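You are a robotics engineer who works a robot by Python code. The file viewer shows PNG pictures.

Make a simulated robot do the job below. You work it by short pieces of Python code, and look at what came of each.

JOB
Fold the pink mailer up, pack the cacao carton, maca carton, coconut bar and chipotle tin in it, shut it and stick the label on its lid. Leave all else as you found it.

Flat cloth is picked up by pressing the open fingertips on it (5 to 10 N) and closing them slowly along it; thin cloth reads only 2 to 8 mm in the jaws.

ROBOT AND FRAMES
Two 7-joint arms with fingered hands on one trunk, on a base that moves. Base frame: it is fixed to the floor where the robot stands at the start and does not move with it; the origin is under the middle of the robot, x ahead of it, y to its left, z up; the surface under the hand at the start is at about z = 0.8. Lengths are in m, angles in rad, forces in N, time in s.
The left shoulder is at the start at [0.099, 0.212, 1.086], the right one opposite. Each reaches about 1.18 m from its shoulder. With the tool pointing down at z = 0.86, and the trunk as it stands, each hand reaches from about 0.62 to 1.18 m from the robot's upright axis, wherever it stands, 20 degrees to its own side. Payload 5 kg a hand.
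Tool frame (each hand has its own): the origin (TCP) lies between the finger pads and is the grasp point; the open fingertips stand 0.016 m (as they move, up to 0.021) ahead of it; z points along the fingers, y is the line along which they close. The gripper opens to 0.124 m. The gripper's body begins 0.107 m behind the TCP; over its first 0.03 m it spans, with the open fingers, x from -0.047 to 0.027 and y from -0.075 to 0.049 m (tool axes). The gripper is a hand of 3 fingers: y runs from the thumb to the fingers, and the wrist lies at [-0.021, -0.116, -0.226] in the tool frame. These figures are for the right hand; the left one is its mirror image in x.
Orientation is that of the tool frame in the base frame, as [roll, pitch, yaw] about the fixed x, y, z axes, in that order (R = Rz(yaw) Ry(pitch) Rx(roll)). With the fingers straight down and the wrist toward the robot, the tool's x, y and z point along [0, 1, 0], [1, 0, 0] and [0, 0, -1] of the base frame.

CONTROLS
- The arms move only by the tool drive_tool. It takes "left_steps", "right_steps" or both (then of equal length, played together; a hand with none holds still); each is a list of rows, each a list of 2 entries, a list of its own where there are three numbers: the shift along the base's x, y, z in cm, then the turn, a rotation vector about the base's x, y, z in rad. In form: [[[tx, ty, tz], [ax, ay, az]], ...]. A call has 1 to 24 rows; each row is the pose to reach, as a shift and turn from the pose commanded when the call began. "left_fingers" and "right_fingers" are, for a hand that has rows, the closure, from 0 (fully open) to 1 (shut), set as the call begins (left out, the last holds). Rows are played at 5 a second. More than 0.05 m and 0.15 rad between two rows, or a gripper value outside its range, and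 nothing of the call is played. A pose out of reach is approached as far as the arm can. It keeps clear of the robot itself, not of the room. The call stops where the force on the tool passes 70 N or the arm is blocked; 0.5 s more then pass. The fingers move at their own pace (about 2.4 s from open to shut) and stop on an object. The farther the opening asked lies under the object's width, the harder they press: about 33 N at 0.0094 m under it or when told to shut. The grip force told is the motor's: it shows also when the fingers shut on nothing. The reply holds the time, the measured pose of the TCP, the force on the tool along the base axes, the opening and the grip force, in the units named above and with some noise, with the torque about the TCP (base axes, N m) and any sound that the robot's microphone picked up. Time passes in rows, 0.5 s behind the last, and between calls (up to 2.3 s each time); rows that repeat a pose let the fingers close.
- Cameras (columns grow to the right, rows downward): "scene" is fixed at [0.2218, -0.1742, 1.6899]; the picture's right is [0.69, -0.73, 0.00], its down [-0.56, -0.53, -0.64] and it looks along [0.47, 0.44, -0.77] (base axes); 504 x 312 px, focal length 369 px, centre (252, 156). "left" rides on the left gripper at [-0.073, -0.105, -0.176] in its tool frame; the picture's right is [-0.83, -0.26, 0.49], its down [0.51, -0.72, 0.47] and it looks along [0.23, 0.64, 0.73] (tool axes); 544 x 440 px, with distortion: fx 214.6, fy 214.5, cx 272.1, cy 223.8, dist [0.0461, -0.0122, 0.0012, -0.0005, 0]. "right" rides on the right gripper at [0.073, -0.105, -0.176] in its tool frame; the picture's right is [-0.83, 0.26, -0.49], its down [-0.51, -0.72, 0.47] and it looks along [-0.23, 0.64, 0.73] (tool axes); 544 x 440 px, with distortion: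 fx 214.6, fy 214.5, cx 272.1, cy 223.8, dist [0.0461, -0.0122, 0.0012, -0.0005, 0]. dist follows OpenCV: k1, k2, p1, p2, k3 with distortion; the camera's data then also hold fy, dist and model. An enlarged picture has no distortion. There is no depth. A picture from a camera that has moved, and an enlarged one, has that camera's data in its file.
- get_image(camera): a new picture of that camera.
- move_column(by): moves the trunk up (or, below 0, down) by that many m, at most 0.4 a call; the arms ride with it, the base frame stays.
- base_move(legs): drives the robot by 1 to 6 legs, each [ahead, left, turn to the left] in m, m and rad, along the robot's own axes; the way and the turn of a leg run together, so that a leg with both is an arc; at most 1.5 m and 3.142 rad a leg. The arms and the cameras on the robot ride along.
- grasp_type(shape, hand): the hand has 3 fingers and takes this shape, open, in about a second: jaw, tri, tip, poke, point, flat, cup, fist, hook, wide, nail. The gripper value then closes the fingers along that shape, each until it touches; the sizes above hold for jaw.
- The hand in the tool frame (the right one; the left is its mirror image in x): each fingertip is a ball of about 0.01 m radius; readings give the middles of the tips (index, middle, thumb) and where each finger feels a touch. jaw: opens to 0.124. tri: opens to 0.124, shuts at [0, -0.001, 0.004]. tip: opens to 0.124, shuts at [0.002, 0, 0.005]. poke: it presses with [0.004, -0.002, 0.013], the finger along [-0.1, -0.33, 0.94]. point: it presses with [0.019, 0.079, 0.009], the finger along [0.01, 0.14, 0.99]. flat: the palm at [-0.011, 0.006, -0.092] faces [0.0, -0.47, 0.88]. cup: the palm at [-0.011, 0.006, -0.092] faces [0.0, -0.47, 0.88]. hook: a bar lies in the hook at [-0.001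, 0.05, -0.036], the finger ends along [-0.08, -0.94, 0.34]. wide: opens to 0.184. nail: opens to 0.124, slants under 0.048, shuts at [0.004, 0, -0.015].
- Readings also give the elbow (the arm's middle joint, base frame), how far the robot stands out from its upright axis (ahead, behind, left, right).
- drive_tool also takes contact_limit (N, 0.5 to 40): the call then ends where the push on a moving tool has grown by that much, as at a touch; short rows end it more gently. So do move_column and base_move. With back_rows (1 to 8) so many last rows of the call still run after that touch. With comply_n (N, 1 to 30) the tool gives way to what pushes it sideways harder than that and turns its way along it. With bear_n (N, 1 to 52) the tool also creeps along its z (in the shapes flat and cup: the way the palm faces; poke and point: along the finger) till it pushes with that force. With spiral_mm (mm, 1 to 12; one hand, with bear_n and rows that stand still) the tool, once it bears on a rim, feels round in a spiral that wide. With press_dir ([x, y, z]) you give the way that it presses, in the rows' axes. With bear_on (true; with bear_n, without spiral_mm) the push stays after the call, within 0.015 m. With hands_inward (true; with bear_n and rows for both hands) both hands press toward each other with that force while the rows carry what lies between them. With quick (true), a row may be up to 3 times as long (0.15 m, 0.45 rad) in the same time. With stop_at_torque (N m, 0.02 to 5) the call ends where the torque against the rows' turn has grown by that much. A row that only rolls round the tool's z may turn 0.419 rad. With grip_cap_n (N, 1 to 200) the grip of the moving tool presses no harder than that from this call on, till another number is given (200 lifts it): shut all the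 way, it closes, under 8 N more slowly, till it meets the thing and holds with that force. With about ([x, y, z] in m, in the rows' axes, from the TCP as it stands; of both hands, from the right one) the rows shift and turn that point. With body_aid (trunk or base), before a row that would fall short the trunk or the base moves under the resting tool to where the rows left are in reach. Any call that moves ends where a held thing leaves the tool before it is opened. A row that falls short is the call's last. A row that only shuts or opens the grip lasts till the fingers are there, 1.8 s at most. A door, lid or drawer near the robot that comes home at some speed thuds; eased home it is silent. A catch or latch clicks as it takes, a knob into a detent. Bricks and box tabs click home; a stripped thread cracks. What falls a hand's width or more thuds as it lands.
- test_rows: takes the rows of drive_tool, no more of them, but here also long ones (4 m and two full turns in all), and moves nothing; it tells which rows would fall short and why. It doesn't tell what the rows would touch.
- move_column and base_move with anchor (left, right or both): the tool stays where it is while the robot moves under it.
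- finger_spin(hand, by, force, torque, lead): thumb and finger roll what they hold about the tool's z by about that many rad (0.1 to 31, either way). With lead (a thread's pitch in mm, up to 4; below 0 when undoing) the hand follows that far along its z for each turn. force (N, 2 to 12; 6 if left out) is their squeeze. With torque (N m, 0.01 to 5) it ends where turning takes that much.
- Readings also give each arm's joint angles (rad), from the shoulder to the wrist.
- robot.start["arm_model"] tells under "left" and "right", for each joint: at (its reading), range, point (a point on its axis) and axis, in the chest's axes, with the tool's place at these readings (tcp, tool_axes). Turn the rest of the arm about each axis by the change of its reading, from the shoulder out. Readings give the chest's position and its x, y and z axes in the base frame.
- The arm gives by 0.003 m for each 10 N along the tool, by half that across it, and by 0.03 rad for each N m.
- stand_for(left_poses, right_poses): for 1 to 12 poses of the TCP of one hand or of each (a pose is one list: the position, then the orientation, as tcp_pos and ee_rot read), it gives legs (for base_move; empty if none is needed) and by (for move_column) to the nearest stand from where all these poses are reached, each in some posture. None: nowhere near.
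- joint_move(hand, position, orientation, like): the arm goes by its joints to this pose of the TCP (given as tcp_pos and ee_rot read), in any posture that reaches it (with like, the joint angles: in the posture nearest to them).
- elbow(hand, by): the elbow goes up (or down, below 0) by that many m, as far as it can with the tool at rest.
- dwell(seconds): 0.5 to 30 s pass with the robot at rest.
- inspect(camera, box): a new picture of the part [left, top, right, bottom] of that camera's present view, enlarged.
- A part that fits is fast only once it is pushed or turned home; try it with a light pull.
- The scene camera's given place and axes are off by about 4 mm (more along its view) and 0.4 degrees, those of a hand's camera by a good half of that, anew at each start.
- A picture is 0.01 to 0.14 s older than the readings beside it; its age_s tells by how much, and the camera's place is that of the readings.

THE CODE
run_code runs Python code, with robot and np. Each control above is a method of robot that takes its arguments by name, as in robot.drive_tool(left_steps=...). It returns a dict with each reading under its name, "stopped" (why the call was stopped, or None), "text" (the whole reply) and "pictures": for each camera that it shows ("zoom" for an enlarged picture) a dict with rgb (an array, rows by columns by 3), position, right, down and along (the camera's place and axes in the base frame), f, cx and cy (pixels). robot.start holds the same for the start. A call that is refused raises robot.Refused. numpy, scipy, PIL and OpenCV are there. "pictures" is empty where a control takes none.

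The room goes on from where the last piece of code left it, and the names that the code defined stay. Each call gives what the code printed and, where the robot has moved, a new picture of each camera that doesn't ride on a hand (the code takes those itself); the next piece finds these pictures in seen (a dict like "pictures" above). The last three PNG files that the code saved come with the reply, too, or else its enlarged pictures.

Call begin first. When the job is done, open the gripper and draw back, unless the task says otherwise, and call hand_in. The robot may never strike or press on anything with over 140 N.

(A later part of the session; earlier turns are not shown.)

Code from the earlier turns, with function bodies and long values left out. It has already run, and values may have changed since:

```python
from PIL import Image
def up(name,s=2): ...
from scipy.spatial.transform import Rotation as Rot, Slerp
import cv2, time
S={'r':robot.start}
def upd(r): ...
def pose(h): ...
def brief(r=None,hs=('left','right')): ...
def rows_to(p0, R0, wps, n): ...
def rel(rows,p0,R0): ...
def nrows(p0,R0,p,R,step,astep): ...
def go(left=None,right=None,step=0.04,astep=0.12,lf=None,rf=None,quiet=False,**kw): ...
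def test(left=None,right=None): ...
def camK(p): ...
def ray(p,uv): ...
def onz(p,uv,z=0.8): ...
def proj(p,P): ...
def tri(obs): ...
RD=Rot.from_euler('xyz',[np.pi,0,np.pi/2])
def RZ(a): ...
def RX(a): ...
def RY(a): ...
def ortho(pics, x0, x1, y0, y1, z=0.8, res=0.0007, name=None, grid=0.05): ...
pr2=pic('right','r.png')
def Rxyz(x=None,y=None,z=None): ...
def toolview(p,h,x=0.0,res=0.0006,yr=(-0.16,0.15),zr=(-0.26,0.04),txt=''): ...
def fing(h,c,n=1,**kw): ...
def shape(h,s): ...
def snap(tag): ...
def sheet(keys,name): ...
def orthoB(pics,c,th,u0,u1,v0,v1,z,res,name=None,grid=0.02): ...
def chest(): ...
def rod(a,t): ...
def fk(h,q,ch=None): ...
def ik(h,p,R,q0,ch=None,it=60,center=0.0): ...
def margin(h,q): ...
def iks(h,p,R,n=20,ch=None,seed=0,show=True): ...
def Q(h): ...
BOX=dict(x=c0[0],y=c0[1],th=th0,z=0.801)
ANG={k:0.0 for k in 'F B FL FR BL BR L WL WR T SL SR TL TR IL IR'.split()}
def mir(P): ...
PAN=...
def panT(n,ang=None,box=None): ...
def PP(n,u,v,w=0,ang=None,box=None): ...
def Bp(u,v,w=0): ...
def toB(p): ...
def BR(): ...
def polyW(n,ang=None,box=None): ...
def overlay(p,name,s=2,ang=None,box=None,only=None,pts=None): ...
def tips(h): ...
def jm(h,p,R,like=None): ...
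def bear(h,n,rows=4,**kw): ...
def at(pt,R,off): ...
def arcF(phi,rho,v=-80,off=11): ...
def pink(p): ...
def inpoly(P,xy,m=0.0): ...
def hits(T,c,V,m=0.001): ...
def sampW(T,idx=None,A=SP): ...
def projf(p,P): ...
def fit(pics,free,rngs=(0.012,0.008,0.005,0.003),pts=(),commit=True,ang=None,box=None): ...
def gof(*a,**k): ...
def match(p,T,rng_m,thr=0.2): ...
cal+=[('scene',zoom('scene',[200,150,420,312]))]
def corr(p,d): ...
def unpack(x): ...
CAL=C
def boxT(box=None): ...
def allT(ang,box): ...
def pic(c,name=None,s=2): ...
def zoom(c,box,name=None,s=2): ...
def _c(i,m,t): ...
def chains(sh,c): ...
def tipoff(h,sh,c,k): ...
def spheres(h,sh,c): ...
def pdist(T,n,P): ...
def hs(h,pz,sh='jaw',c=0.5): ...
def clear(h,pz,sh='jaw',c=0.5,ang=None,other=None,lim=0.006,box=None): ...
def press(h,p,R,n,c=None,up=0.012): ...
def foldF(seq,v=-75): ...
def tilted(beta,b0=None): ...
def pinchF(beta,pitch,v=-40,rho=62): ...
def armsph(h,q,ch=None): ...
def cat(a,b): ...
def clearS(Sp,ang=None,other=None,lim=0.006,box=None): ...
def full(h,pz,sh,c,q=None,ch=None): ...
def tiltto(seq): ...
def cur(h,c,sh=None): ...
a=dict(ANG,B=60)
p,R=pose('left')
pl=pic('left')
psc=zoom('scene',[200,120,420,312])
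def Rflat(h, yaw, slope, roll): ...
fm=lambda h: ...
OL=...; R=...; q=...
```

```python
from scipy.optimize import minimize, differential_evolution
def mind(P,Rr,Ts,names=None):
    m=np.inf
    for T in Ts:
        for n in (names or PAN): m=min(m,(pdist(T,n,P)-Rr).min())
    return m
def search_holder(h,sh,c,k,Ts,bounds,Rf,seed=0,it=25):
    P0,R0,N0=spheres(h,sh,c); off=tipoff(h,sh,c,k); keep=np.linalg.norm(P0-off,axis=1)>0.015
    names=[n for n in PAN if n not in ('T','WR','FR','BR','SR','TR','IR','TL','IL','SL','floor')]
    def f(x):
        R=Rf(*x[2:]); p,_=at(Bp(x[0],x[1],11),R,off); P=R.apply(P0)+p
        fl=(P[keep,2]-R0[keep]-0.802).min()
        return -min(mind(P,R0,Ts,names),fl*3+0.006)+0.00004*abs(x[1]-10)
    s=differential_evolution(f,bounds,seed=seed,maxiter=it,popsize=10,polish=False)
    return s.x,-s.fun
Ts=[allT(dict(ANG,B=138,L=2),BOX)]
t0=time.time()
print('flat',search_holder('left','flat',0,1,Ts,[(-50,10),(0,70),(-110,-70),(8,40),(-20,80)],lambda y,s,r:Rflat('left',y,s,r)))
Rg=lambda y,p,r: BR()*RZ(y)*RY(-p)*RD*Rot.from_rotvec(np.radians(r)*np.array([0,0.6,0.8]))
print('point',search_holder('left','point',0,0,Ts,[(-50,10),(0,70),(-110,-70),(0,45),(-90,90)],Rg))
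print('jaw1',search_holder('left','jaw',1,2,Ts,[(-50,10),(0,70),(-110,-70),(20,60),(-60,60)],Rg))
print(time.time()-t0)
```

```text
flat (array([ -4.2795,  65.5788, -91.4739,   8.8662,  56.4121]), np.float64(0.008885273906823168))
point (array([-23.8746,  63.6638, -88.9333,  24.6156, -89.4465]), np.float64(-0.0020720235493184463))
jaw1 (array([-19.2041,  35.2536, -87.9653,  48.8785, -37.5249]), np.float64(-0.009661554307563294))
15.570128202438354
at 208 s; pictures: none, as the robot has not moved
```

```python
RLh=Rflat('left',-91,15,60); PLh=at(Bp(-17,38,11),RLh,fm('left'))
ql,e=ik('left',*PLh,Q('left'),center=0.1); OL,ql=full('left',PLh,'flat',0,ql); print(ql,fk('left',ql)[2][[3,5]])
for B in (27,138): print('    ',B,clearS(OL,dict(ANG,B=B,L=3),lim=0.03))
q=Q('right')
def push1(B,L,yaw,sl,ro,v=-115,uf=205,off=13):
    a=dict(ANG,B=B,L=L); return at(PP('WR',uf,v,-off,ang=a),Rflat('right',yaw,sl,ro),fm('right')),a
def push2(B,yaw,sl,ro,v=-70,uf=136,off=13):
    a=dict(ANG,B=B,L=0); return at(PP('B',uf,v,-off,ang=a),Rflat('right',yaw,sl,ro),fm('right')),a
for pz,a in [push1(27,-3,85,14,15,off=30),push1(40,8,85,8,25),push1(60,10,92,2,45),push1(80,12,100,5,65),push1(100,12,103,12,80),
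             push2(62,105,12,50),push2(90,108,22,70),push2(115,103,28,70),push2(138,95,30,60)]:
    q,e=ik('right',*pz,q,center=0.1); OR,q=full('right',pz,'flat',0,q)
    print(a['B'],clearS(OR,a,OL,lim=0.012),np.round(q,2),np.round(fk('right',q)[2][[3,5]],2).tolist())
```

```text
[ 1.7438  0.7608 -1.1804  1.2832  2.4211 -1.5842 -0.4919] [[0.2866 0.5682 0.9249]
 [0.6964 0.4023 0.8956]]
     27 floor:mT 0 | F:t2 -0 | FL:t1 1 | SL:m0 20 | TL:palm 28 | IL:palm 28 | table:mT 3
     138 floor:mT 0 | F:t2 -0 | B:m0 19 | FL:t1 1 | BL:palm 12 | L:tT 10 | WL:palm -3 | SL:m0 20 | TL:palm 28 | IL:palm 28 | table:mT 3
27 WR:i1 -8 | hands iT-mT 232 [ 1.74  0.81 -1.09  1.19  2.23 -1.1  -1.  ] [[0.27, -0.48, 0.93], [0.71, -0.38, 0.92]]
40 L:mT 12 | WR:m0 -8 | hands iT-mT 227 [ 1.57  0.8  -0.78  1.3   2.16 -1.19 -0.76] [[0.25, -0.48, 0.89], [0.68, -0.39, 0.94]]
60 L:mT 12 | WR:i1 -1 | hands mT-mT 225 [ 1.47  0.7  -0.55  1.28  2.2  -1.43 -0.47] [[0.25, -0.46, 0.85], [0.68, -0.39, 0.93]]
80 L:mT 12 | WR:iT -11 | hands mT-mT 207 [ 1.48  0.68 -0.5   1.31  2.25 -1.61 -0.09] [[0.26, -0.45, 0.85], [0.68, -0.38, 0.96]]
100 L:mT 12 | WR:mT 2 | hands mT-iT 185 [ 1.47  0.73 -0.5   1.45  2.27 -1.63  0.26] [[0.25, -0.47, 0.85], [0.65, -0.37, 1.0]]
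62 B:i1 1 | BR:i1 3 | L:i1 -1 | WR:i0 -8 | table:elb 11 | hands mT-mT 155 [ 1.58  0.57 -0.63  1.11  2.06 -1.68 -0.47] [[0.3, -0.4, 0.86], [0.74, -0.34, 0.92]]
90 B:mT 2 | L:iT -10 | WR:t1 -11 | hands mT-mT 138 [ 1.67  0.65 -0.78  1.23  2.14 -1.7  -0.03] [[0.31, -0.43, 0.9], [0.72, -0.31, 0.98]]
115 B:mT 2 | L:iT 3 | hands mT-mT 121 [ 1.65  0.75 -0.81  1.46  2.1  -1.56  0.14] [[0.28, -0.47, 0.91], [0.67, -0.3, 1.01]]
138 B:mT 2 | L:mT 8 | hands mT-mT 106 [ 1.58  0.84 -0.8   1.67  2.   -1.4   0.15] [[0.24, -0.5, 0.9], [0.61, -0.28, 1.01]]
at 208 s; pictures: none, as the robot has not moved
```

```python
pA=corr(pr2,CAL['right']); pB=cal[3][1]; pB=corr(pB,CAL['left'])
pl=pic('left')
zl=zoom('left',[235,30,335,130],'zl.png')
def crop(p,box,s,name):
    x0,y0,x1,y1=box; q=dict(p); q['rgb']=cv2.resize(np.ascontiguousarray(p['rgb'][y0:y1,x0:x1]),None,fx=s/2,fy=s/2,interpolation=cv2.INTER_CUBIC)
    k=s/2; q['f']=p['f']*k; q['fy']=p.get('fy',p['f'])*k; q['cx']=(p['cx']-x0+0.5)*k-0.5; q['cy']=(p['cy']-y0+0.5)*k-0.5
    q.pop('_pk',None);q.pop('_R',None)
    Image.fromarray(cv2.resize(np.ascontiguousarray(p['rgb'][y0:y1,x0:x1]),None,fx=s,fy=s,interpolation=cv2.INTER_CUBIC)).save(name); return q
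cA=crop(pA,[0,140,270,310],4,'cA.png')
```

```text
at 208 s; pictures: zl.png, cA.png
```

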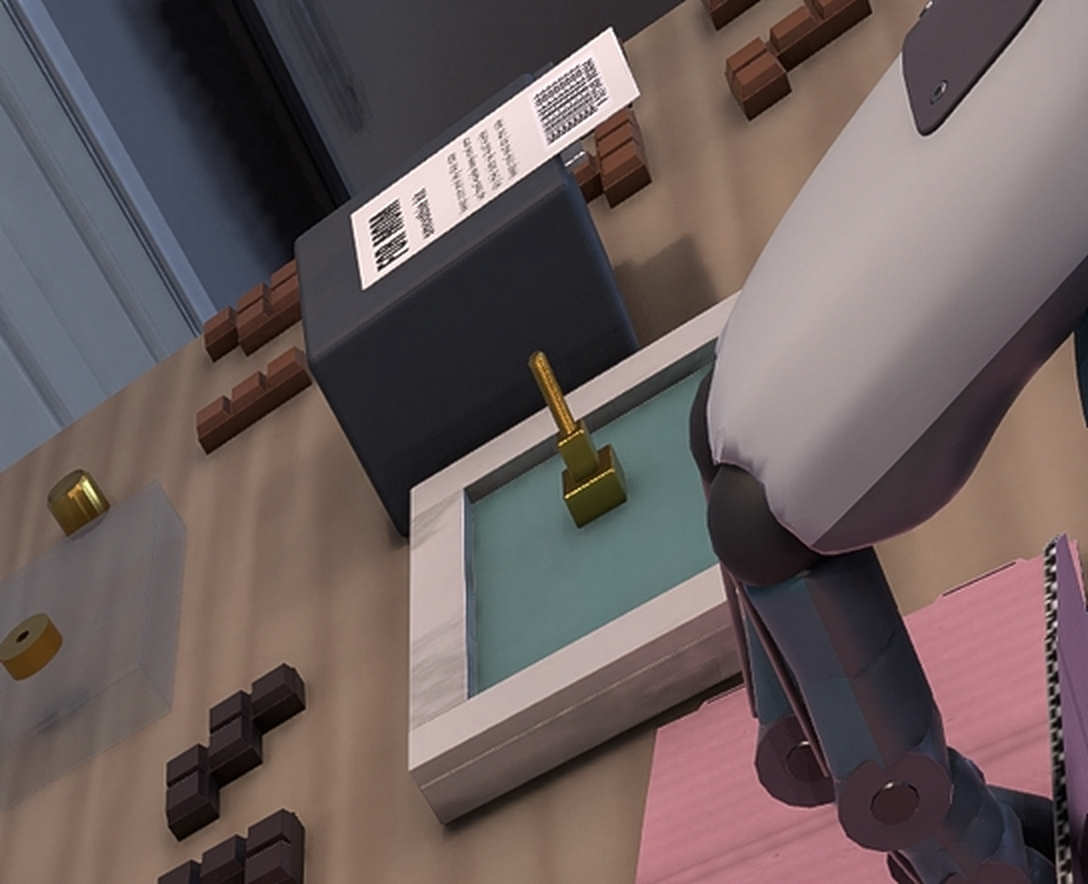

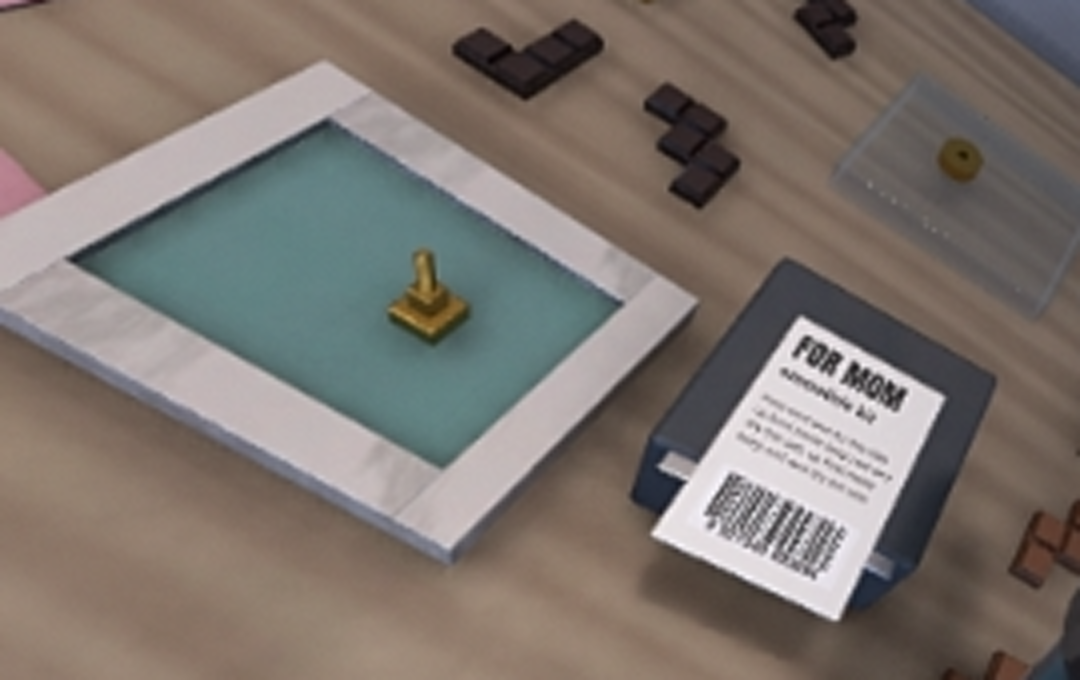

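```python
h2=lambda u,v:(u/2-0.25,v/2-0.25)
def tr(*o): 
    X,e=tri([(p,np.array(h2(*uv))) for p,uv in o]); return X,np.round(e,1)
LAB={}
for n,a,b in (('lab far left',(364,289),(803,316)),('lab far right',(350,213),(945,398)),('lab near left',(639,93),(651,535)),('lab near right',(611,27),(836,621)),
  ('blk far left',(313,362),(786,258)),('blk far right',(296,240),(996,380)),('tray far left',(410,770),(325,60)),('tray far right',(412,489),(699,301)),('pin',(537,353),(423,254))):
    X,e=tr((zl,a),(cA,b)); LAB[n]=X; print(n,X,e)
```

```text
lab far left [ 0.6704 -0.4571  0.8752] [0.9 0.8]
lab far right [ 0.67   -0.5324  0.8756] [0.4 0.3]
lab near left [ 0.556  -0.4563  0.8753] [0.3 0.2]
lab near right [ 0.5561 -0.532   0.8749] [0.1 0. ]
blk far left [ 0.6962 -0.4358  0.872 ] [0.9 0.8]
blk far right [ 0.6957 -0.5522  0.8733] [0.5 0.3]
tray far left [ 0.699  -0.2239  0.8258] [0.6 0.5]
tray far right [ 0.6818 -0.4093  0.8252] [0.  0.1]
pin [ 0.6156 -0.33    0.8707] [0.5 0.6]
at 208 s; pictures: none, as the robot has not moved
```

```python
OBS={'label':((0.554,-0.555,0.8),(0.698,-0.434,0.877)),'tray':((0.525,-0.425,0.8),(0.70,-0.215,0.827)),'pin':((0.607,-0.339,0.8),(0.625,-0.321,0.873)),
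     'gold':((0.86,-0.28,0.8),(0.985,-0.125,0.82)),'board':((0.91,0.30,0.8),(1.05,0.76,1.12)),'wall':((1.07,-1,0.5),(1.3,1,2)),
     'chocL':((0.52,0.31,0.8),(0.88,0.76,0.82)),'chocR':((0.74,-0.58,0.8),(0.99,-0.23,0.822))}
_clearS=clearS
def obs(Sp,lim=0.02):
    P,Rr,N=Sp; out=[]
    for n,(lo,hi) in OBS.items():
        d=np.linalg.norm(np.maximum(np.maximum(np.array(lo)-P,P-np.array(hi)),0),axis=1)-Rr; i=d.argmin()
        if d[i]<lim: out.append('%s:%s %.0f'%(n,N[i],d[i]*1000))
    return ' | '.join(out)
def clearS(Sp,*a,**k): return _clearS(Sp,*a,**k)+'  # '+obs(Sp)
def snug(h,pz,sh,c,ang,names,n,gap=0.0022,box=None):
    # slide pose along n (pointing from panel to hand) until fingers just touch
    T=allT(ang,box or BOX); p,R=pz; p=p+n*0.03
    for i in range(12):
        P,Rr,N=hs(h,(p,R),sh,c); d=min((pdist(T,k,P)-Rr).min() for k in names)
        p=p-n*(d-gap)
        if abs(d-gap)<2e-4: break
    return p,R
def nrm(n,ang=None,box=None): v=panT(n,ang,box)[:3,2]; return v/np.linalg.norm(v)
def P1(B,L,yaw,sl,ro,v=-125,uf=220,gap=0.0022):
    pz,a=push1(B,L,yaw,sl,ro,v,uf); return snug('right',pz,'flat',0,a,['WR','L'],-nrm('WR',a),gap),a
def P2(B,yaw,sl,ro,v=-70,uf=128,gap=0.0022):
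    pz,a=push2(B,yaw,sl,ro,v,uf); return snug('right',pz,'flat',0,a,['B','L','BR','WR'],-nrm('B',a),gap),a
q=np.array([2.3,0.85,-1.8,1.2,2.9,-1.0,-1.0])
seq1=[P1(27,-3,88,17,20,v=-130,uf=235,gap=0.008),P1(40,8,88,12,28,uf=228),P1(60,12,92,8,42),P1(80,14,98,10,55,uf=210),P1(100,14,102,18,65,uf=200)]
seq2=[P2(62,108,18,45,gap=0.008),P2(90,108,24,55),P2(115,103,30,55),P2(138,95,30,45)]
for pz,a in seq1+seq2:
    OR,q=full('right',pz,'flat',0,q)
    print(a['B'],clearS(OR,a,OL,lim=0.012),np.round(q,2),np.round(fk('right',q)[2][[3,5]],2).tolist())
print(clearS(OL))
```

```text
27 WR:i1 8 | hands iT-mT 270  # label:fa 14 [ 2.14  0.73 -1.84  0.93  2.81 -1.14 -1.25] [[0.33, -0.45, 1.04], [0.76, -0.41, 0.93]]
40 WR:i1 2 | hands iT-mT 263  #  [ 2.15  0.8  -1.76  1.06  2.83 -1.14 -1.09] [[0.31, -0.48, 1.05], [0.74, -0.41, 0.95]]
60 WR:iT 2 | hands iT-mT 254  #  [ 2.11  0.87 -1.63  1.18  2.83 -1.22 -0.84] [[0.29, -0.5, 1.04], [0.71, -0.4, 0.97]]
80 WR:iT 2 | hands mT-mT 225  #  [ 2.14  0.93 -1.64  1.32  2.83 -1.3  -0.6 ] [[0.27, -0.52, 1.05], [0.68, -0.39, 1.0]]
100 WR:iT 2 | hands mT-iT 191  #  [ 2.23  0.99 -1.71  1.48  2.77 -1.31 -0.36] [[0.24, -0.54, 1.08], [0.65, -0.37, 1.03]]
62 WR:tT 8 | table:mT 5 | hands iT-mT 186  #  [ 2.06  0.55 -1.67  0.72  2.68 -1.57 -0.95] [[0.37, -0.38, 1.01], [0.81, -0.34, 0.92]]
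90 WR:tT 2 | hands mT-mT 158  #  [ 2.18  0.71 -1.73  1.1   2.66 -1.44 -0.61] [[0.34, -0.45, 1.06], [0.75, -0.31, 0.99]]
115 B:iT 6 | L:iT 2 | WR:tT 9 | hands mT-mT 125  #  [ 2.27  0.85 -1.79  1.43  2.57 -1.24 -0.41] [[0.29, -0.5, 1.09], [0.68, -0.29, 1.02]]
138 B:mT 2 | L:iT 3 | hands mT-mT 107  #  [ 2.28  0.95 -1.82  1.65  2.46 -1.01 -0.4 ] [[0.26, -0.53, 1.09], [0.61, -0.28, 1.01]]
floor:mT 0 | F:t2 -0 | FL:t1 1 | table:mT 3  # chocL:fa 15
at 208 s; pictures: none, as the robot has not moved
```

```python
shape('left','flat'); print(S['r']['left_fingertips'])
PLh=at(Bp(-13,38,11),RLh,fm('left'))
up=lambda pz,dz:(pz[0]+[0,0,dz],pz[1])
test(left=[up(PLh,0.12),up(PLh,0.01)])
go(left=[(PLh[0]+[0,0.03,0.15],RLh)])
print(Q('left'),S['r']['left_elbow'],[toB(t) for t in tips('left')])
go(left=up(PLh,0.02),step=0.02)
print(Q('left'),S['r']['left_elbow'],[toB(t) for t in tips('left')]); print(clearS(cur('left',0),lim=0.02))
psc=zoom('scene',[170,120,400,312]);overlay(psc,'s.png');pic('right','r.png')
```

```text
[[-0.0163, 0.1158, -0.0274], [0.0151, 0.1233, -0.0161], [-0.0566, 0.0663, -0.0567]]
every row is in reach
left fingertips at the last pose, as now bent (base frame): [[0.598, 0.117, 0.85], [0.608, 0.11, 0.819], [0.583, 0.169, 0.896]]
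t 211.4 stopped: None
  left [0.5491, 0.2496, 0.9514] [2.975, 0.993, 0.178] F [-0.1, 0.0, 0.8] w 0.1192 g 0.1
   * right_touch: [[0.0091, 0.0002, 0.0037], [-0.0151, 0.0014, 0.0038], [0.001, -0.0022, 0.0042]]
   * left joints allow a turn about the tool's z of: [0.698, -2.793]
[ 2.07   0.846 -1.424  1.325  2.658 -1.602 -0.433] [0.2926, 0.598, 1.0413] [array([-34.6563,  72.6175, 188.3382]), array([-16.7866,  64.4601, 160.5008]), array([-58.3828, 119.8628, 228.4851])]
t 213.2 stopped: None
  left [0.5487, 0.2213, 0.8228] [2.975, 0.994, 0.178] F [-0.4, 0.6, -0.8] w 0.1192 g 0.1
   * right_touch: [[0.0093, 0.0012, 0.004], [-0.0163, 0.0004, 0.0041], [0.0006, -0.0019, 0.004]]
   * left joints allow a turn about the tool's z of: [0.873, -3.142]
[ 1.883  0.784 -1.389  1.283  2.555 -1.536 -0.546] [0.2978, 0.5741, 0.97] [array([-28.718 ,  45.0964,  60.3463]), array([-10.8739,  36.9281,  32.4956]), array([-52.4075,  92.3574, 100.4965])]
F:t2 17 | FL:t1 18  #
at 213 s; pictures: scene, s.png, r.png
```

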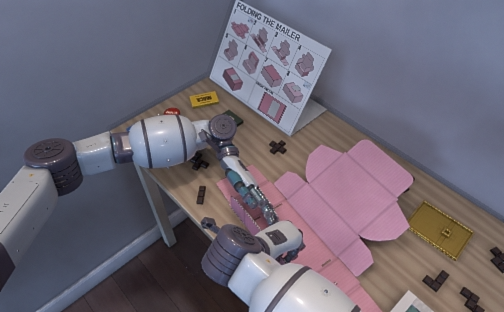

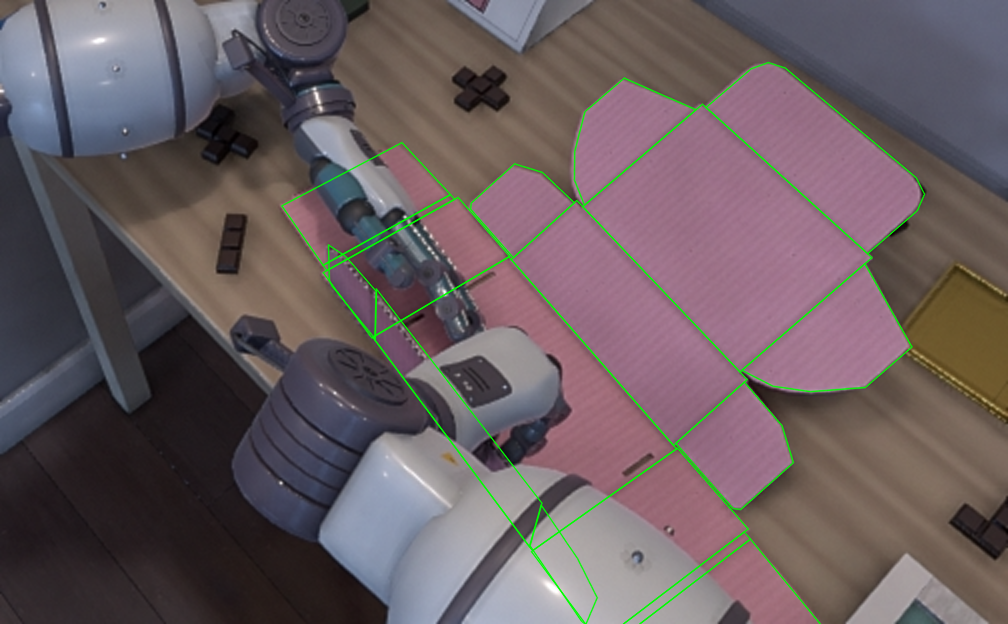

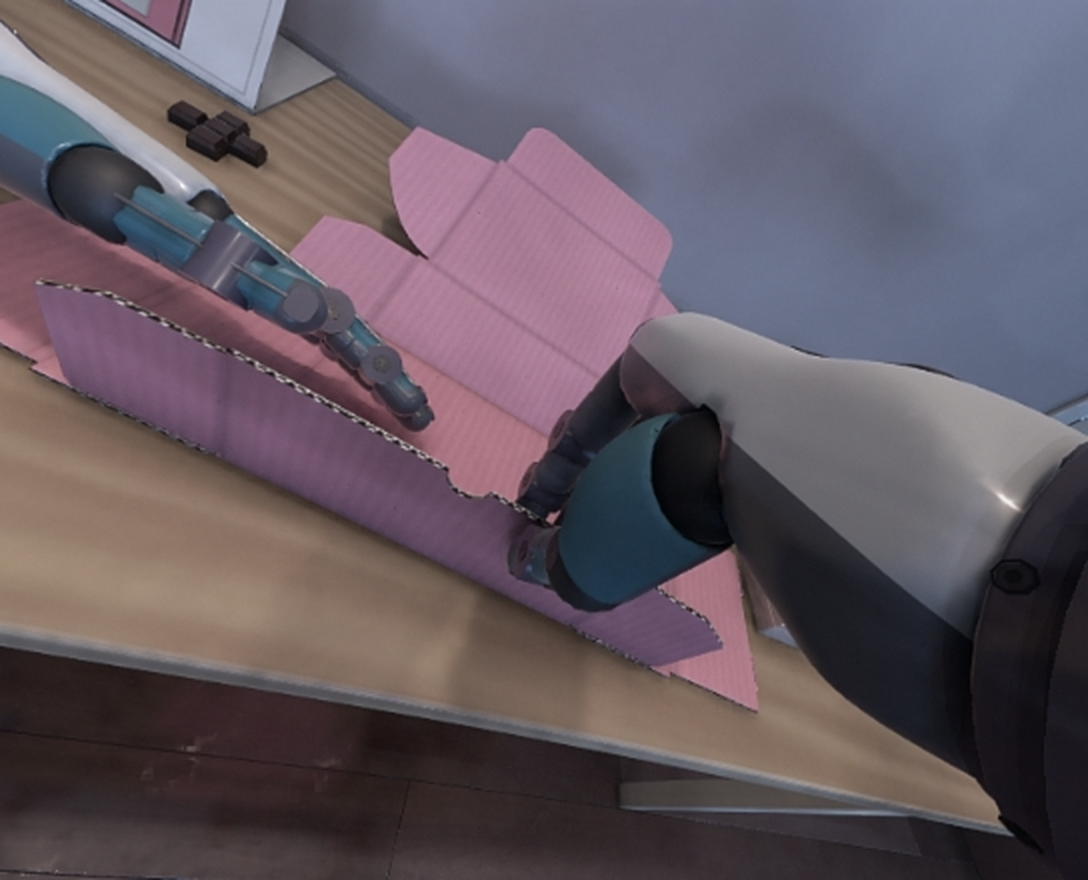

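```python
r=go(left=up(PLh,-0.006),step=0.003,contact_limit=2.5)
r=bear('left',16,rows=8,press_dir=[0,0,-1]); print([toB(t) for t in tips('left')]); print(clearS(cur('left',0),lim=0.02))
fing('right',0.65)
p,R=pose('right'); gof(right=(p+[0,0,0.07],R))
psc=zoom('scene',[170,120,400,312]);pr=pic('right'); fit([pr,psc],['x','y','th','F','B','L','T']);overlay(pr,'r.png')
```

```text
t 215.8 stopped: stopped in row 9 (left hand): the force on the tool changed by as much as was asked; the commanded pose now lies on the row's line, as far along as the tool got
  left [0.5484, 0.2187, 0.7978] [2.958, 0.989, 0.164] F [-0.2, -0.1, 1.9] w 0.1192 g 0.0
   * left_touch: [-, [0.0215, 0.1307, -0.0199], -]
   * right_touch: [[0.0085, 0.0008, 0.0043], [-0.016, 0.0016, 0.0025], [0.0002, -0.0018, 0.0044]]
   * left joints allow a turn about the tool's z of: [0.873, -3.142]
   * stopped in row 9 (left hand): the force on the tool changed by as much as was asked; the commanded pose now lies on the row's line, as far along as the tool got
t 217.9 stopped: None
  left [0.5484, 0.2187, 0.7878] [2.893, 0.964, 0.11] F [-0.9, 1.0, 11.2] w 0.1192 g 0.0
   * left_mean force: [-0.76, 1.43, 8.12]
   * left_still pressing with: 16
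   * left_touch: [-, [0.0184, 0.1321, -0.0216], -]
   * right_mean force: [0.29, -0.96, -3.95]
   * right_touch: [[0.0089, 0.0006, 0.0042], [-0.0163, 0.0005, 0.0039], [-0.0002, -0.0025, 0.0042]]
   * left joints allow a turn about the tool's z of: [0.873, -3.142]
[array([-30.3214,  43.8715,  31.5211]), array([-9.7872, 35.0811,  8.6952]), array([-55.742 ,  92.3674,  69.0546])]
floor:mT -7 | F:t2 0 | FL:t1 -0 | SL:m0 11 | TL:palm 16 | IL:palm 16 | table:mT -4  # chocL:wr 0
t 222.0 stopped: None
  right [0.5376, 0.0372, 0.9406] [3.043, -0.005, 1.349] F [-0.4, 0.0, 0.0] w 0.0436 g 0.1
   * left_still pressing with: 16
   * left_touch: [-, [0.02, 0.13, -0.0202], -]
   * right joints allow a turn about the tool's z of: [1.571, -4.538]
fit n [232, 182] med 0.03 mm x=0.6173(0.0001) y=0.0670(0.0001) th=-12.2(0.0) F=79.7(0.8) B=23.9(0.4) L=2.4(0.7) T=-3.8(0.5)
at 222 s; pictures: scene, r.png
```

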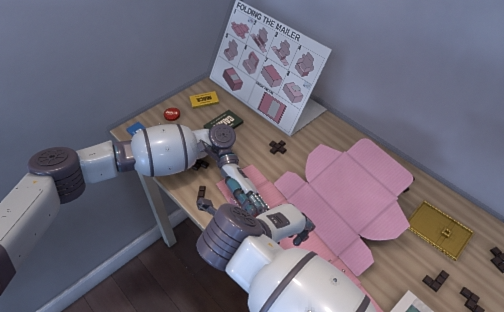

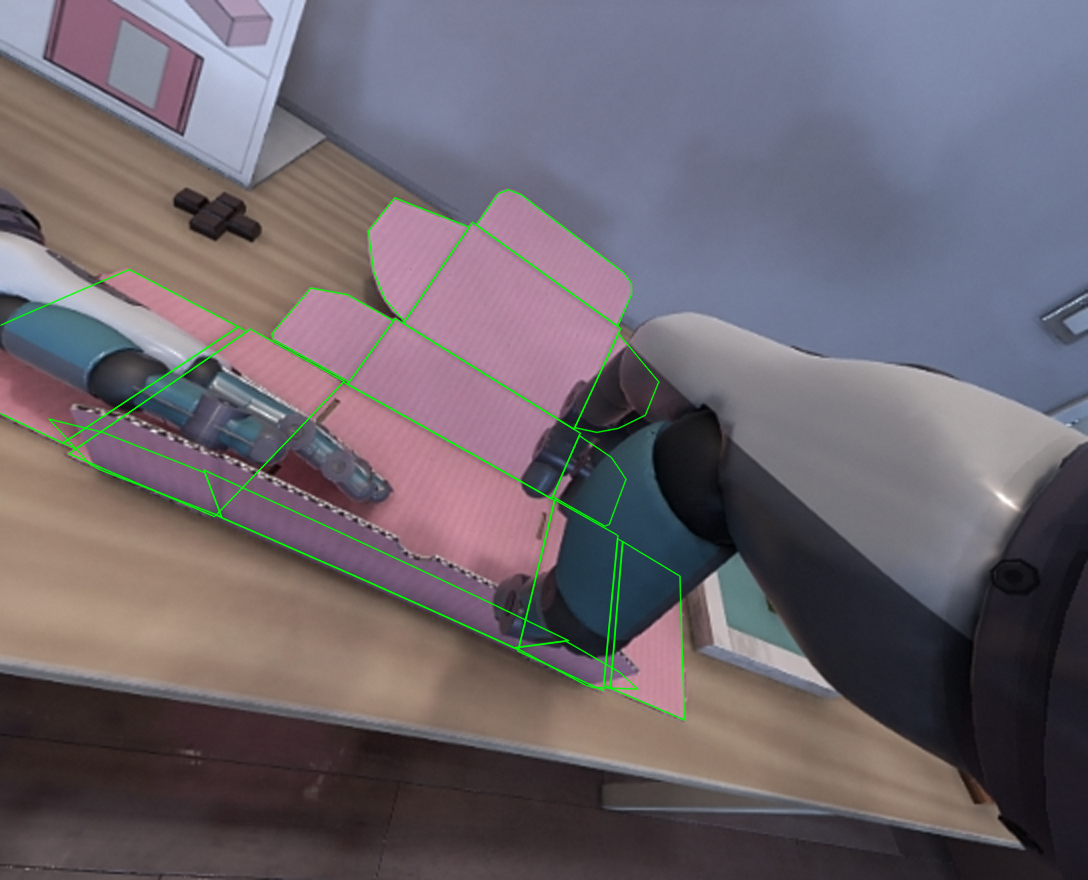

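```python
ANG.update(F=91,B=26,L=-2,T=-2)
p,R=pose('left'); tp=tips('left')[1]
ax=BR().apply([1,0,0])*np.radians(4)
r=upd(robot.drive_tool(left_steps=[[[0,0,0],list(map(float,ax*f))] for f in (0.25,0.5,0.75,1,1,1,1,1)],about=[float(x) for x in tp-p],bear_n=16,bear_on=True,press_dir=[0,0,-1])); brief(r,['left'])
print([toB(t) for t in tips('left')]); print(clearS(cur('left',0),lim=0.02),obs(cur('left',0),0.04))
go(right=[(Bp(-60,-200,190),BR()*RZ(40)*RD)])
shape('right','flat'); print(S['r']['right_fingertips'])
pz,a=P1(26,-2,88,17,20,v=-130,uf=235,gap=0.008)
pre=(pz[0]+BR().apply([0,-0.07,0.0])+[0,0,0.02],pz[1])
test(right=[up(pre,0.12),pre,pz])
go(right=up(pre,0.12)); print(Q('right'),S['r']['right_elbow'])
```

```text
t 223.7 stopped: None
  left [0.5494, 0.2189, 0.7935] [2.961, 0.935, 0.161] F [-0.3, -1.5, 17.5] w 0.1192 g 0.1
   * left_mean force: [-0.61, -1.65, 17.93]
   * left_still pressing with: 16
   * left_touch: [-, [0.0192, 0.1315, -0.0218], -]
   * right_mean force: [-0.2, -0.05, -0.25]
   * left joints allow a turn about the tool's z of: [0.873, -3.142]
[array([-29.4087,  42.5096,  33.9106]), array([-9.5881, 35.3737,  6.6527]), array([-54.5347,  89.6187,  73.3599])]
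floor:mT -5 | F:t2 3 | FL:t1 3 | SL:m0 17 | table:mT -2  # chocL:wr 13 chocL:wr 13
t 225.4 stopped: None
  right [0.5176, -0.1163, 0.9933] [3.139, -0.002, 2.063] F [-0.1, -0.1, 0.2] w 0.0436 g 0.2
   * left_still pressing with: 16
   * left_touch: [-, [0.0207, 0.1301, -0.0198], -]
   * right joints allow a turn about the tool's z of: [2.443, -3.491]
[[0.0154, 0.1128, -0.0239], [-0.0145, 0.1283, -0.0207], [0.0541, 0.0682, -0.0574]]
every row is in reach
right fingertips at the last pose, as now bent (base frame): [[0.793, -0.115, 0.831], [0.825, -0.111, 0.823], [0.744, -0.154, 0.86]]
t 228.4 stopped: None
  right [0.7385, -0.2741, 0.9097] [2.795, -0.332, 2.789] F [0.9, -0.3, 0.0] w 0.0 g 0.1
   * left_still pressing with: 16
   * left_touch: [-, [0.0201, 0.1298, -0.0197], -]
   * right joints allow a turn about the tool's z of: [3.316, -0.524]
[ 1.974  0.785 -1.114  0.922  2.262 -1.45  -0.949] [0.3055, -0.4773, 1.0177]
at 228 s; pictures: scene
```

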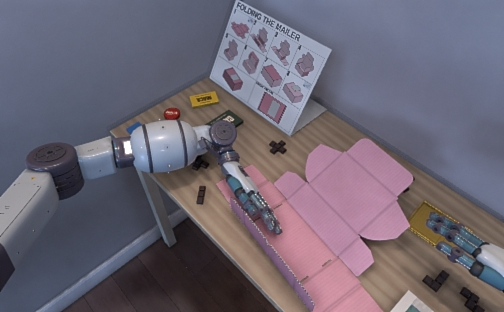

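```python
r=upd(robot.elbow(hand='right',by=0.14)); print(Q('right'),r['right_elbow'])
pz,a=P1(26,-2,88,19,20,v=-130,uf=238,gap=0.007)
pre=(pz[0]+BR().apply([0,-0.055,0.0])+[0,0,0.018],pz[1])
def safe(h,c,lim=0.012):
    s=obs(cur(h,c),lim); return s
for dz in (0.08,0.05,0.025,0.0):
    go(right=up(pre,dz),step=0.015,quiet=True,contact_limit=4)
    print(dz,S['r']['stopped'],Q('right'),S['r']['right_elbow'],clearS(cur('right',0),lim=0.02),obs(cur('right',0),0.05))
    if safe('right',0) or S['r']['stopped']: break
pr=pic('right');overlay(pr,'r.png')
```

```text
[ 2.347  0.799 -1.93   0.927  2.847 -1.293 -1.18 ] [0.3058, -0.4788, 1.1195]
0.08 None [ 2.222  0.775 -1.758  0.897  2.684 -1.295 -1.141] [0.3166, -0.4718, 1.0855]   #  
0.05 None [ 2.133  0.775 -1.623  0.885  2.594 -1.307 -1.127] [0.3197, -0.4685, 1.0531] WR:mT 12  #  
0.025 None [ 2.035  0.775 -1.484  0.885  2.499 -1.302 -1.121] [0.315, -0.4723, 1.0239] WR:mT 11  #  label:fa 49
0.0 None [ 2.     0.754 -1.471  0.848  2.487 -1.306 -1.15 ] [0.3158, -0.4637, 1.0116]   #  label:fa 26 | gold:mT 36 | chocR:m1 36
at 237 s; pictures: scene, r.png
```

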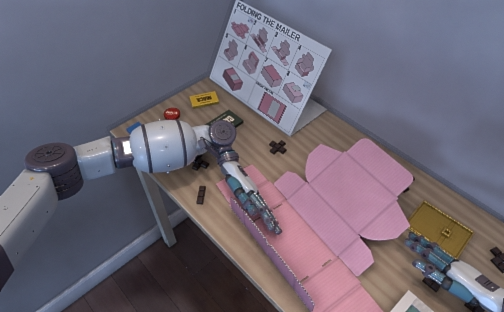

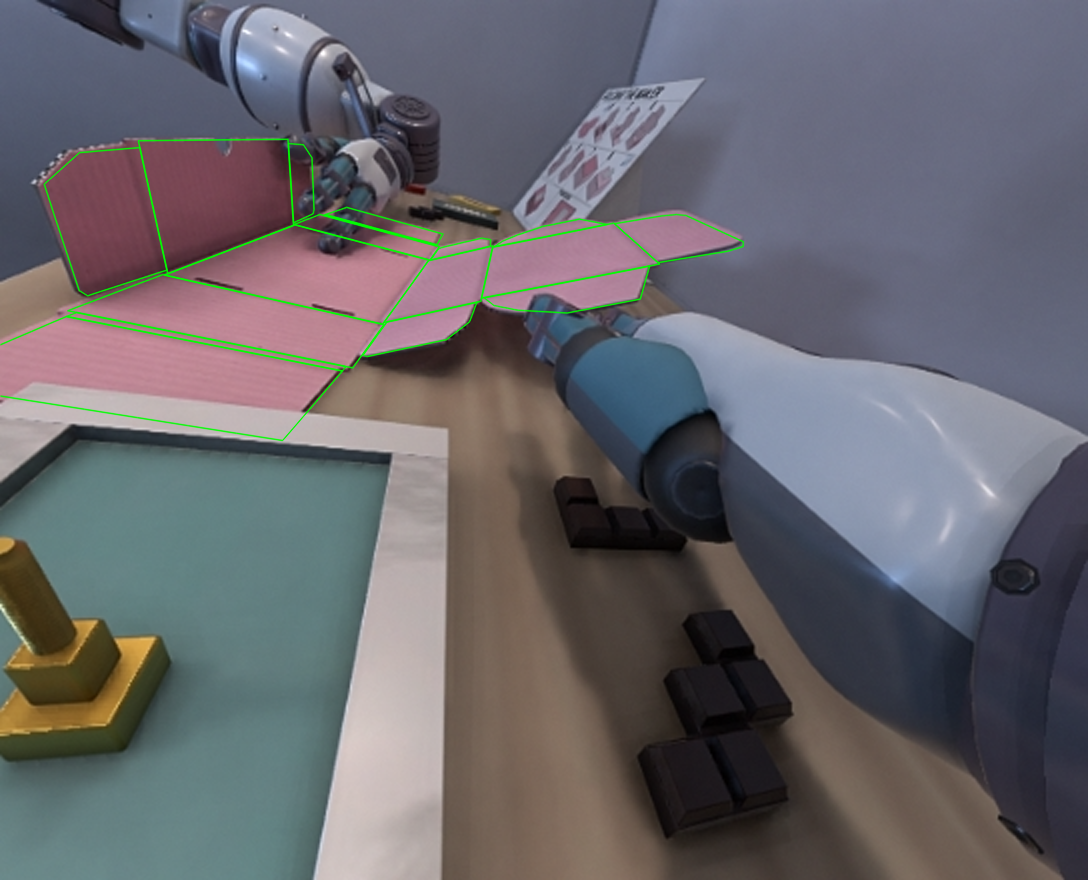

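```python
r=upd(robot.elbow(hand='right',by=0.05)); print(Q('right'),r['right_elbow'])
go(right=pz,step=0.01,contact_limit=3)
print(clearS(cur('right',0),lim=0.02),obs(cur('right',0),0.04))
def runseq(h,seq,lim=10,step=0.008,c=0):
    for pz,a in seq:
        r=go(**{h:pz},step=step,astep=0.05,quiet=True)
        o='left' if h=='right' else 'right'
        print({k:v for k,v in a.items() if v!=ANG[k]},r['stopped'],r[h+'_wrist_force'],r.get(h+'_touch'),'other',r[o+'_wrist_force'],obs(cur(h,c)),[l for l in r['text'].split('\n') if 'reach' in l or 'sound' in l or 'heard' in l])
        if r['stopped'] or np.linalg.norm(r[h+'_wrist_force'])>lim: return False
    return True
runseq('right',[P1(33,5,88,15,24,v=-127,uf=232),P1(45,9,89,11,32,uf=226),P1(60,12,92,8,42),P1(70,13,95,9,48,uf=215),P1(80,14,98,10,55,uf=210)])
pr=pic('right');psc=zoom('scene',[170,100,400,312]); ANG.update(B=80,L=12,T=0,WR=5)
fit([pr,psc],['x','y','th','B','L','WR'],rngs=(0.03,0.015,0.008,0.004)); overlay(pr,'r.png');overlay(psc,'s.png')
```

```text
[ 2.159  0.742 -1.855  0.846  2.794 -1.244 -1.269] [0.3245, -0.4566, 1.0597]
t 241.0 stopped: None
  right [0.7563, -0.2078, 0.7744] [2.835, -0.331, 2.775] F [0.1, 0.2, 0.1] w 0.0 g 0.1
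   * left_still pressing with: 16
   * left_touch: [-, [0.02, 0.1296, -0.0203], -]
   * right joints allow a turn about the tool's z of: [3.491, -0.524]
WR:i1 6 | table:mT 16  # label:fa 19 label:fa 19 | gold:m2 24 | chocR:palm 31
{'B': 33, 'L': 5} None [0.0, -0.3, 0.0] [[0.0249, 0.0963, -0.0595], None, None] other [-0.6, -1.0, 16.8] label:fa 19 []
{'B': 45, 'L': 9} None [0.7, -0.8, -2.0] [[0.0268, 0.1003, -0.0521], None, None] other [-1.1, -0.4, 16.3]  []
{'B': 60, 'L': 12} None [0.9, -0.5, -1.9] [[0.0239, 0.1178, -0.0285], None, None] other [-0.4, -0.8, 17.5]  []
{'B': 70, 'L': 13} None [1.4, 0.3, 0.4] [[0.0238, 0.115, -0.0232], None, None] other [-0.5, -0.9, 16.8]  []
{'B': 80, 'L': 14} None [1.1, -0.7, 0.6] [[0.0217, 0.1173, -0.0247], None, None] other [-0.5, -0.7, 16.8]  []
fit n [153, 263] med 0.41 mm x=0.6178(0.0001) y=0.0661(0.0002) th=-12.3(0.0) B=83.0(0.2) L=4.6(0.3) WR=7.4(0.4)
at 249 s; pictures: scene, r.png, s.png
```

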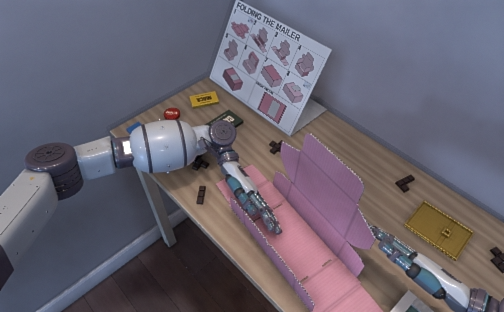

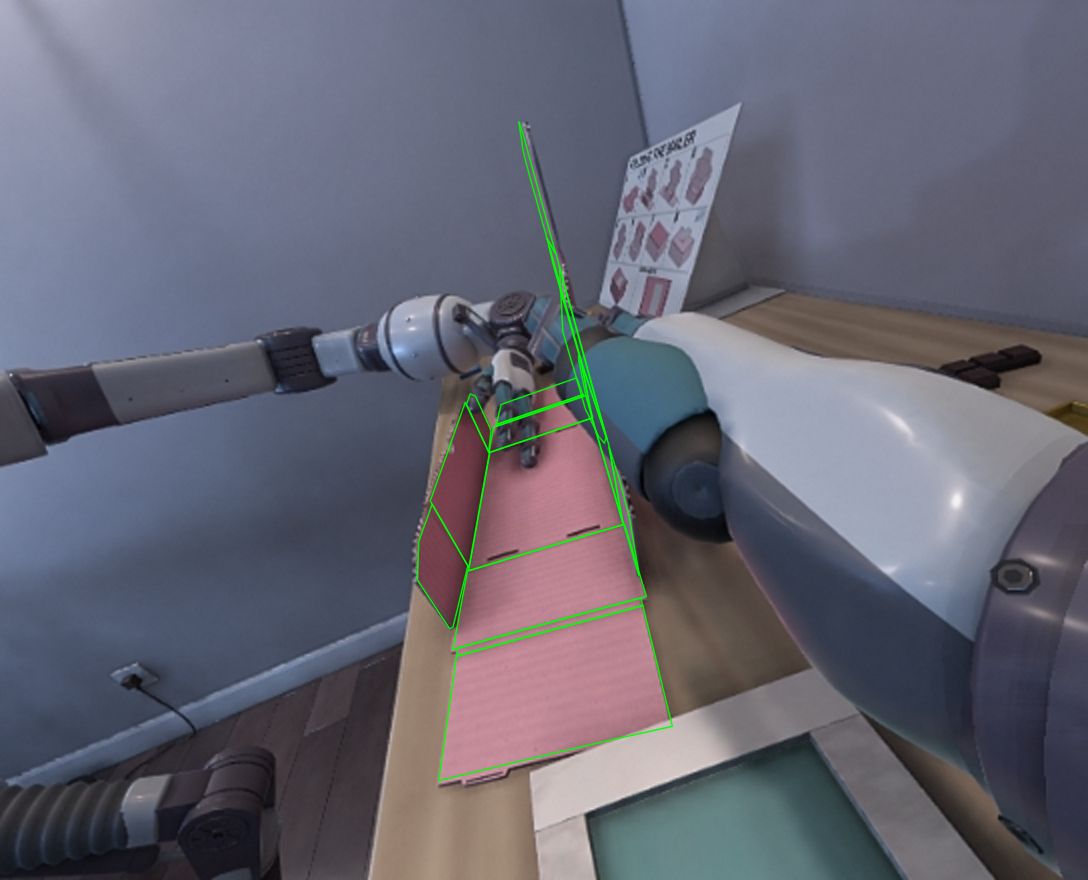

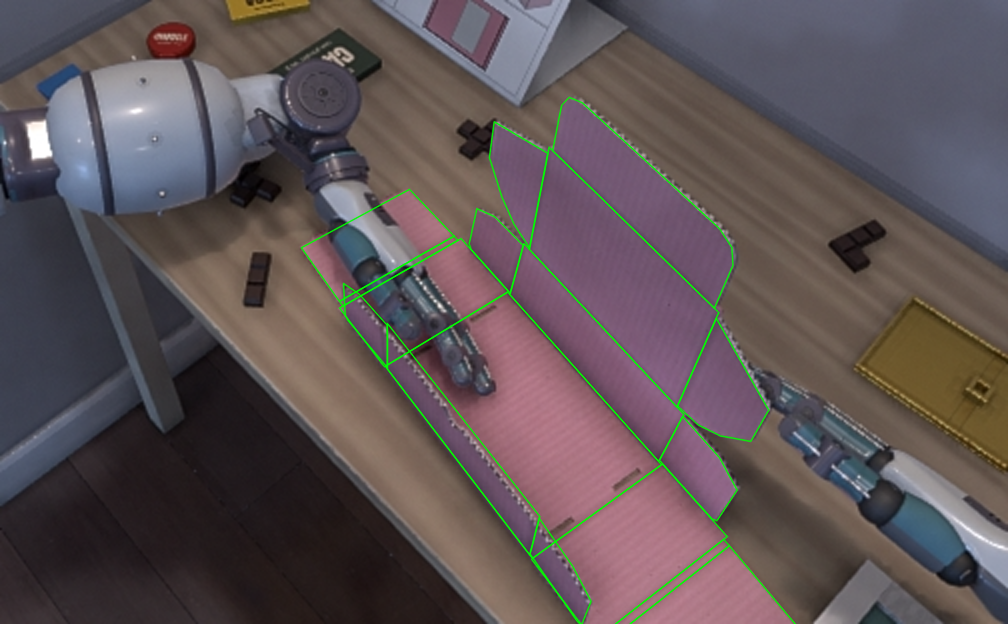

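```python
ANG.update(WR=3)
seq=[P1(95,5,102,15,58,v=-112,uf=195),P1(108,5,102,20,58,v=-102,uf=182),P1(120,5,99,24,55,v=-96,uf=174),P1(130,5,96,26,50,v=-94,uf=170),P1(137,5,94,26,48,v=-94,uf=168)]
OL=cur('left',0);q=Q('right')
for pz,a in seq:
    OR,q=full('right',pz,'flat',0,q); print(a['B'],clearS(OR,a,OL,lim=0.012),' L:',clearS(OL,a,lim=0.006))
runseq('right',seq[:4])
pr=pic('right');psc=zoom('scene',[170,100,400,312]); ANG.update(B=130,L=5)
fit([pr,psc],['x','y','th','B','L','WR','WL'],rngs=(0.02,0.015,0.008,0.004)); overlay(pr,'r.png');overlay(psc,'s.png')
```

```text
95 WR:iT 2 | hands mT-mT 194  #   L: floor:mT -5 | F:t2 3 | FL:t1 2 | table:mT -2  # chocL:wr 15
108 L:iT 8 | WR:iT 2 | hands mT-iT 166  #   L: floor:mT -5 | F:t2 3 | FL:t1 2 | table:mT -2  # chocL:wr 15
120 L:mT 3 | WR:iT 2 | hands mT-iT 145  #   L: floor:mT -5 | F:t2 3 | FL:t1 2 | table:mT -2  # chocL:wr 15
130 L:mT 2 | WR:mT 2 | hands mT-iT 134  #   L: floor:mT -5 | F:t2 3 | FL:t1 2 | table:mT -2  # chocL:wr 15
137 L:mT 2 | WR:mT 2 | hands mT-iT 129  #   L: floor:mT -5 | F:t2 3 | FL:t1 2 | WL:palm -2 | table:mT -2  # chocL:wr 15
{'B': 95, 'L': 5} None [1.3, -1.8, 0.8] [[0.0199, 0.1139, -0.021], None, None] other [0.0, -0.1, 16.0]  []
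{'B': 108, 'L': 5} None [1.6, 0.1, 0.7] [[0.0193, 0.1188, -0.0241], None, None] other [-0.2, -0.4, 15.6]  []
{'B': 120, 'L': 5} None [0.2, -1.4, 1.7] [[0.0163, 0.1146, -0.0194], None, None] other [-0.5, -0.6, 16.1]  []
{'B': 130, 'L': 5} None [1.2, -0.4, 3.0] [[0.0168, 0.1159, -0.0222], [-0.0154, 0.1293, -0.0171], None] other [-0.4, -1.4, 15.3]  []
fit n [168, 165] med 0.81 mm x=0.6160(0.0001) y=0.0634(0.0003) th=-12.3(0.0) B=126.4(0.5) L=3.6(0.7) WR=14.7(1.5) WL=-2.2(0.6)
at 254 s; pictures: scene, r.png, s.png
```

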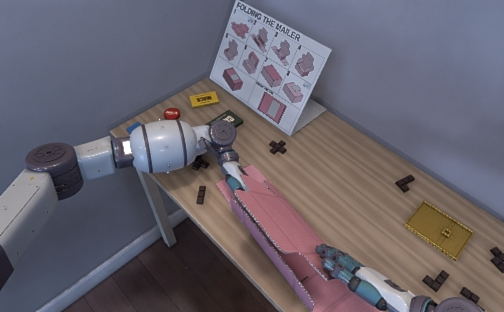

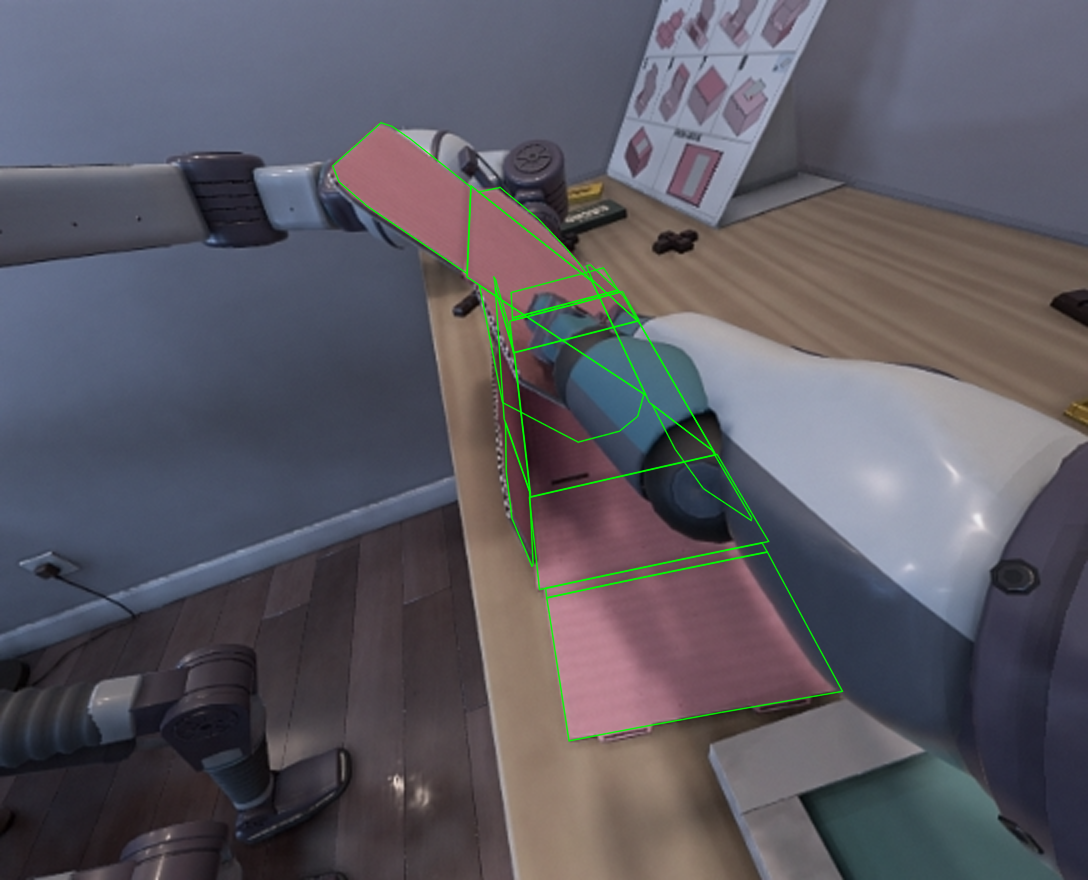

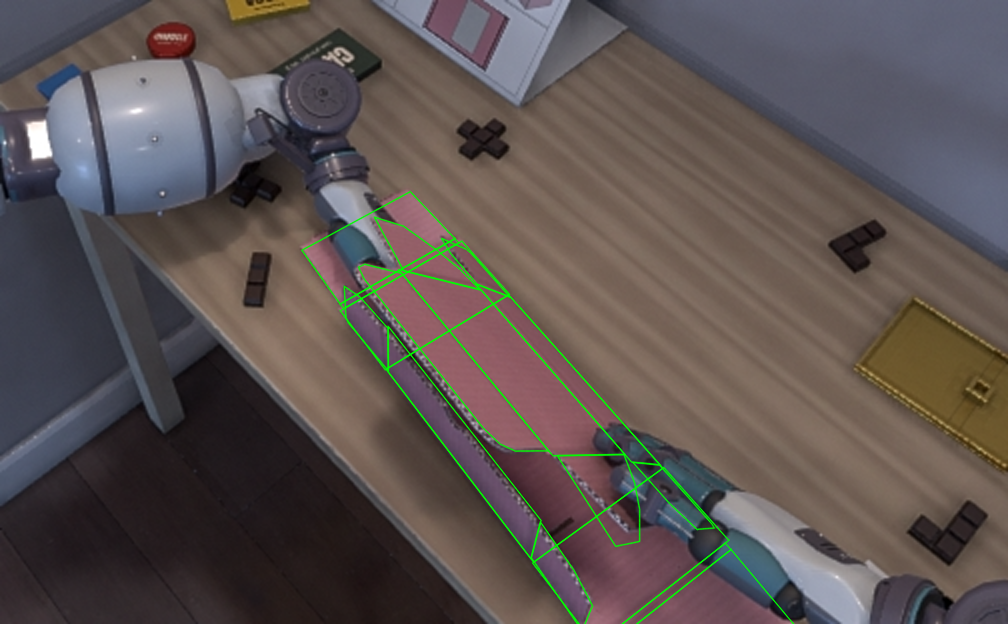

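```python
BOX.update(x=0.617,y=0.066); ANG.update(WR=3,WL=0)
runseq('right',[P1(135,5,94,26,48,v=-94,uf=168),P1(140,5,94,26,48,v=-94,uf=168)])
pr=pic('right');psc=zoom('scene',[170,100,400,312]); fit([pr,psc],['B','L'],rngs=(0.02,0.015,0.008,0.004),commit=False,ang=dict(ANG,B=136,L=4))
runseq('right',[P1(120,2,97,24,52,v=-96,uf=170),P1(100,0,102,20,58,v=-100,uf=175),P1(78,0,102,20,58,v=-100,uf=180)])
pr=pic('right');psc=zoom('scene',[170,100,400,312]); ANG.update(B=90,L=0,WR=0)
fit([pr,psc],['x','y','th','B','L','WR','WL','T'],rngs=(0.02,0.015,0.008,0.004)); overlay(pr,'r.png');overlay(psc,'s.png')
```

```text
{'B': 135, 'L': 5} None [0.8, -0.6, 2.5] [None, [-0.0138, 0.1306, -0.0178], None] other [-0.2, 0.4, 15.1]  []
{'B': 140, 'L': 5} None [1.0, -0.5, 3.5] [None, [-0.0162, 0.1288, -0.0172], None] other [3.1, -1.8, 18.0]  []
fit n [128, 95] med 1.65 mm B=136.6(0.6) L=4.0(0.8)
{'B': 120, 'L': 2} None [0.4, -0.5, 0.7] [[0.0173, 0.1162, -0.0218], None, None] other [-0.7, 0.6, 16.9]  []
{'B': 100, 'L': 0} None [0.1, 0.8, 0.2] None other [-1.2, -0.9, 15.9]  []
{'B': 78, 'L': 0} None [-0.9, -0.4, 0.1] None other [-1.0, 0.3, 16.4]  []
fit n [230, 163] med 0.73 mm x=0.6170(0.0001) y=0.0656(0.0004) th=-12.3(0.0) B=95.1(0.4) L=-4.2(0.8) WR=13.5(0.7) WL=8.9(0.5) T=0.0(50.0)
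at 262 s; pictures: scene, r.png, s.png
```

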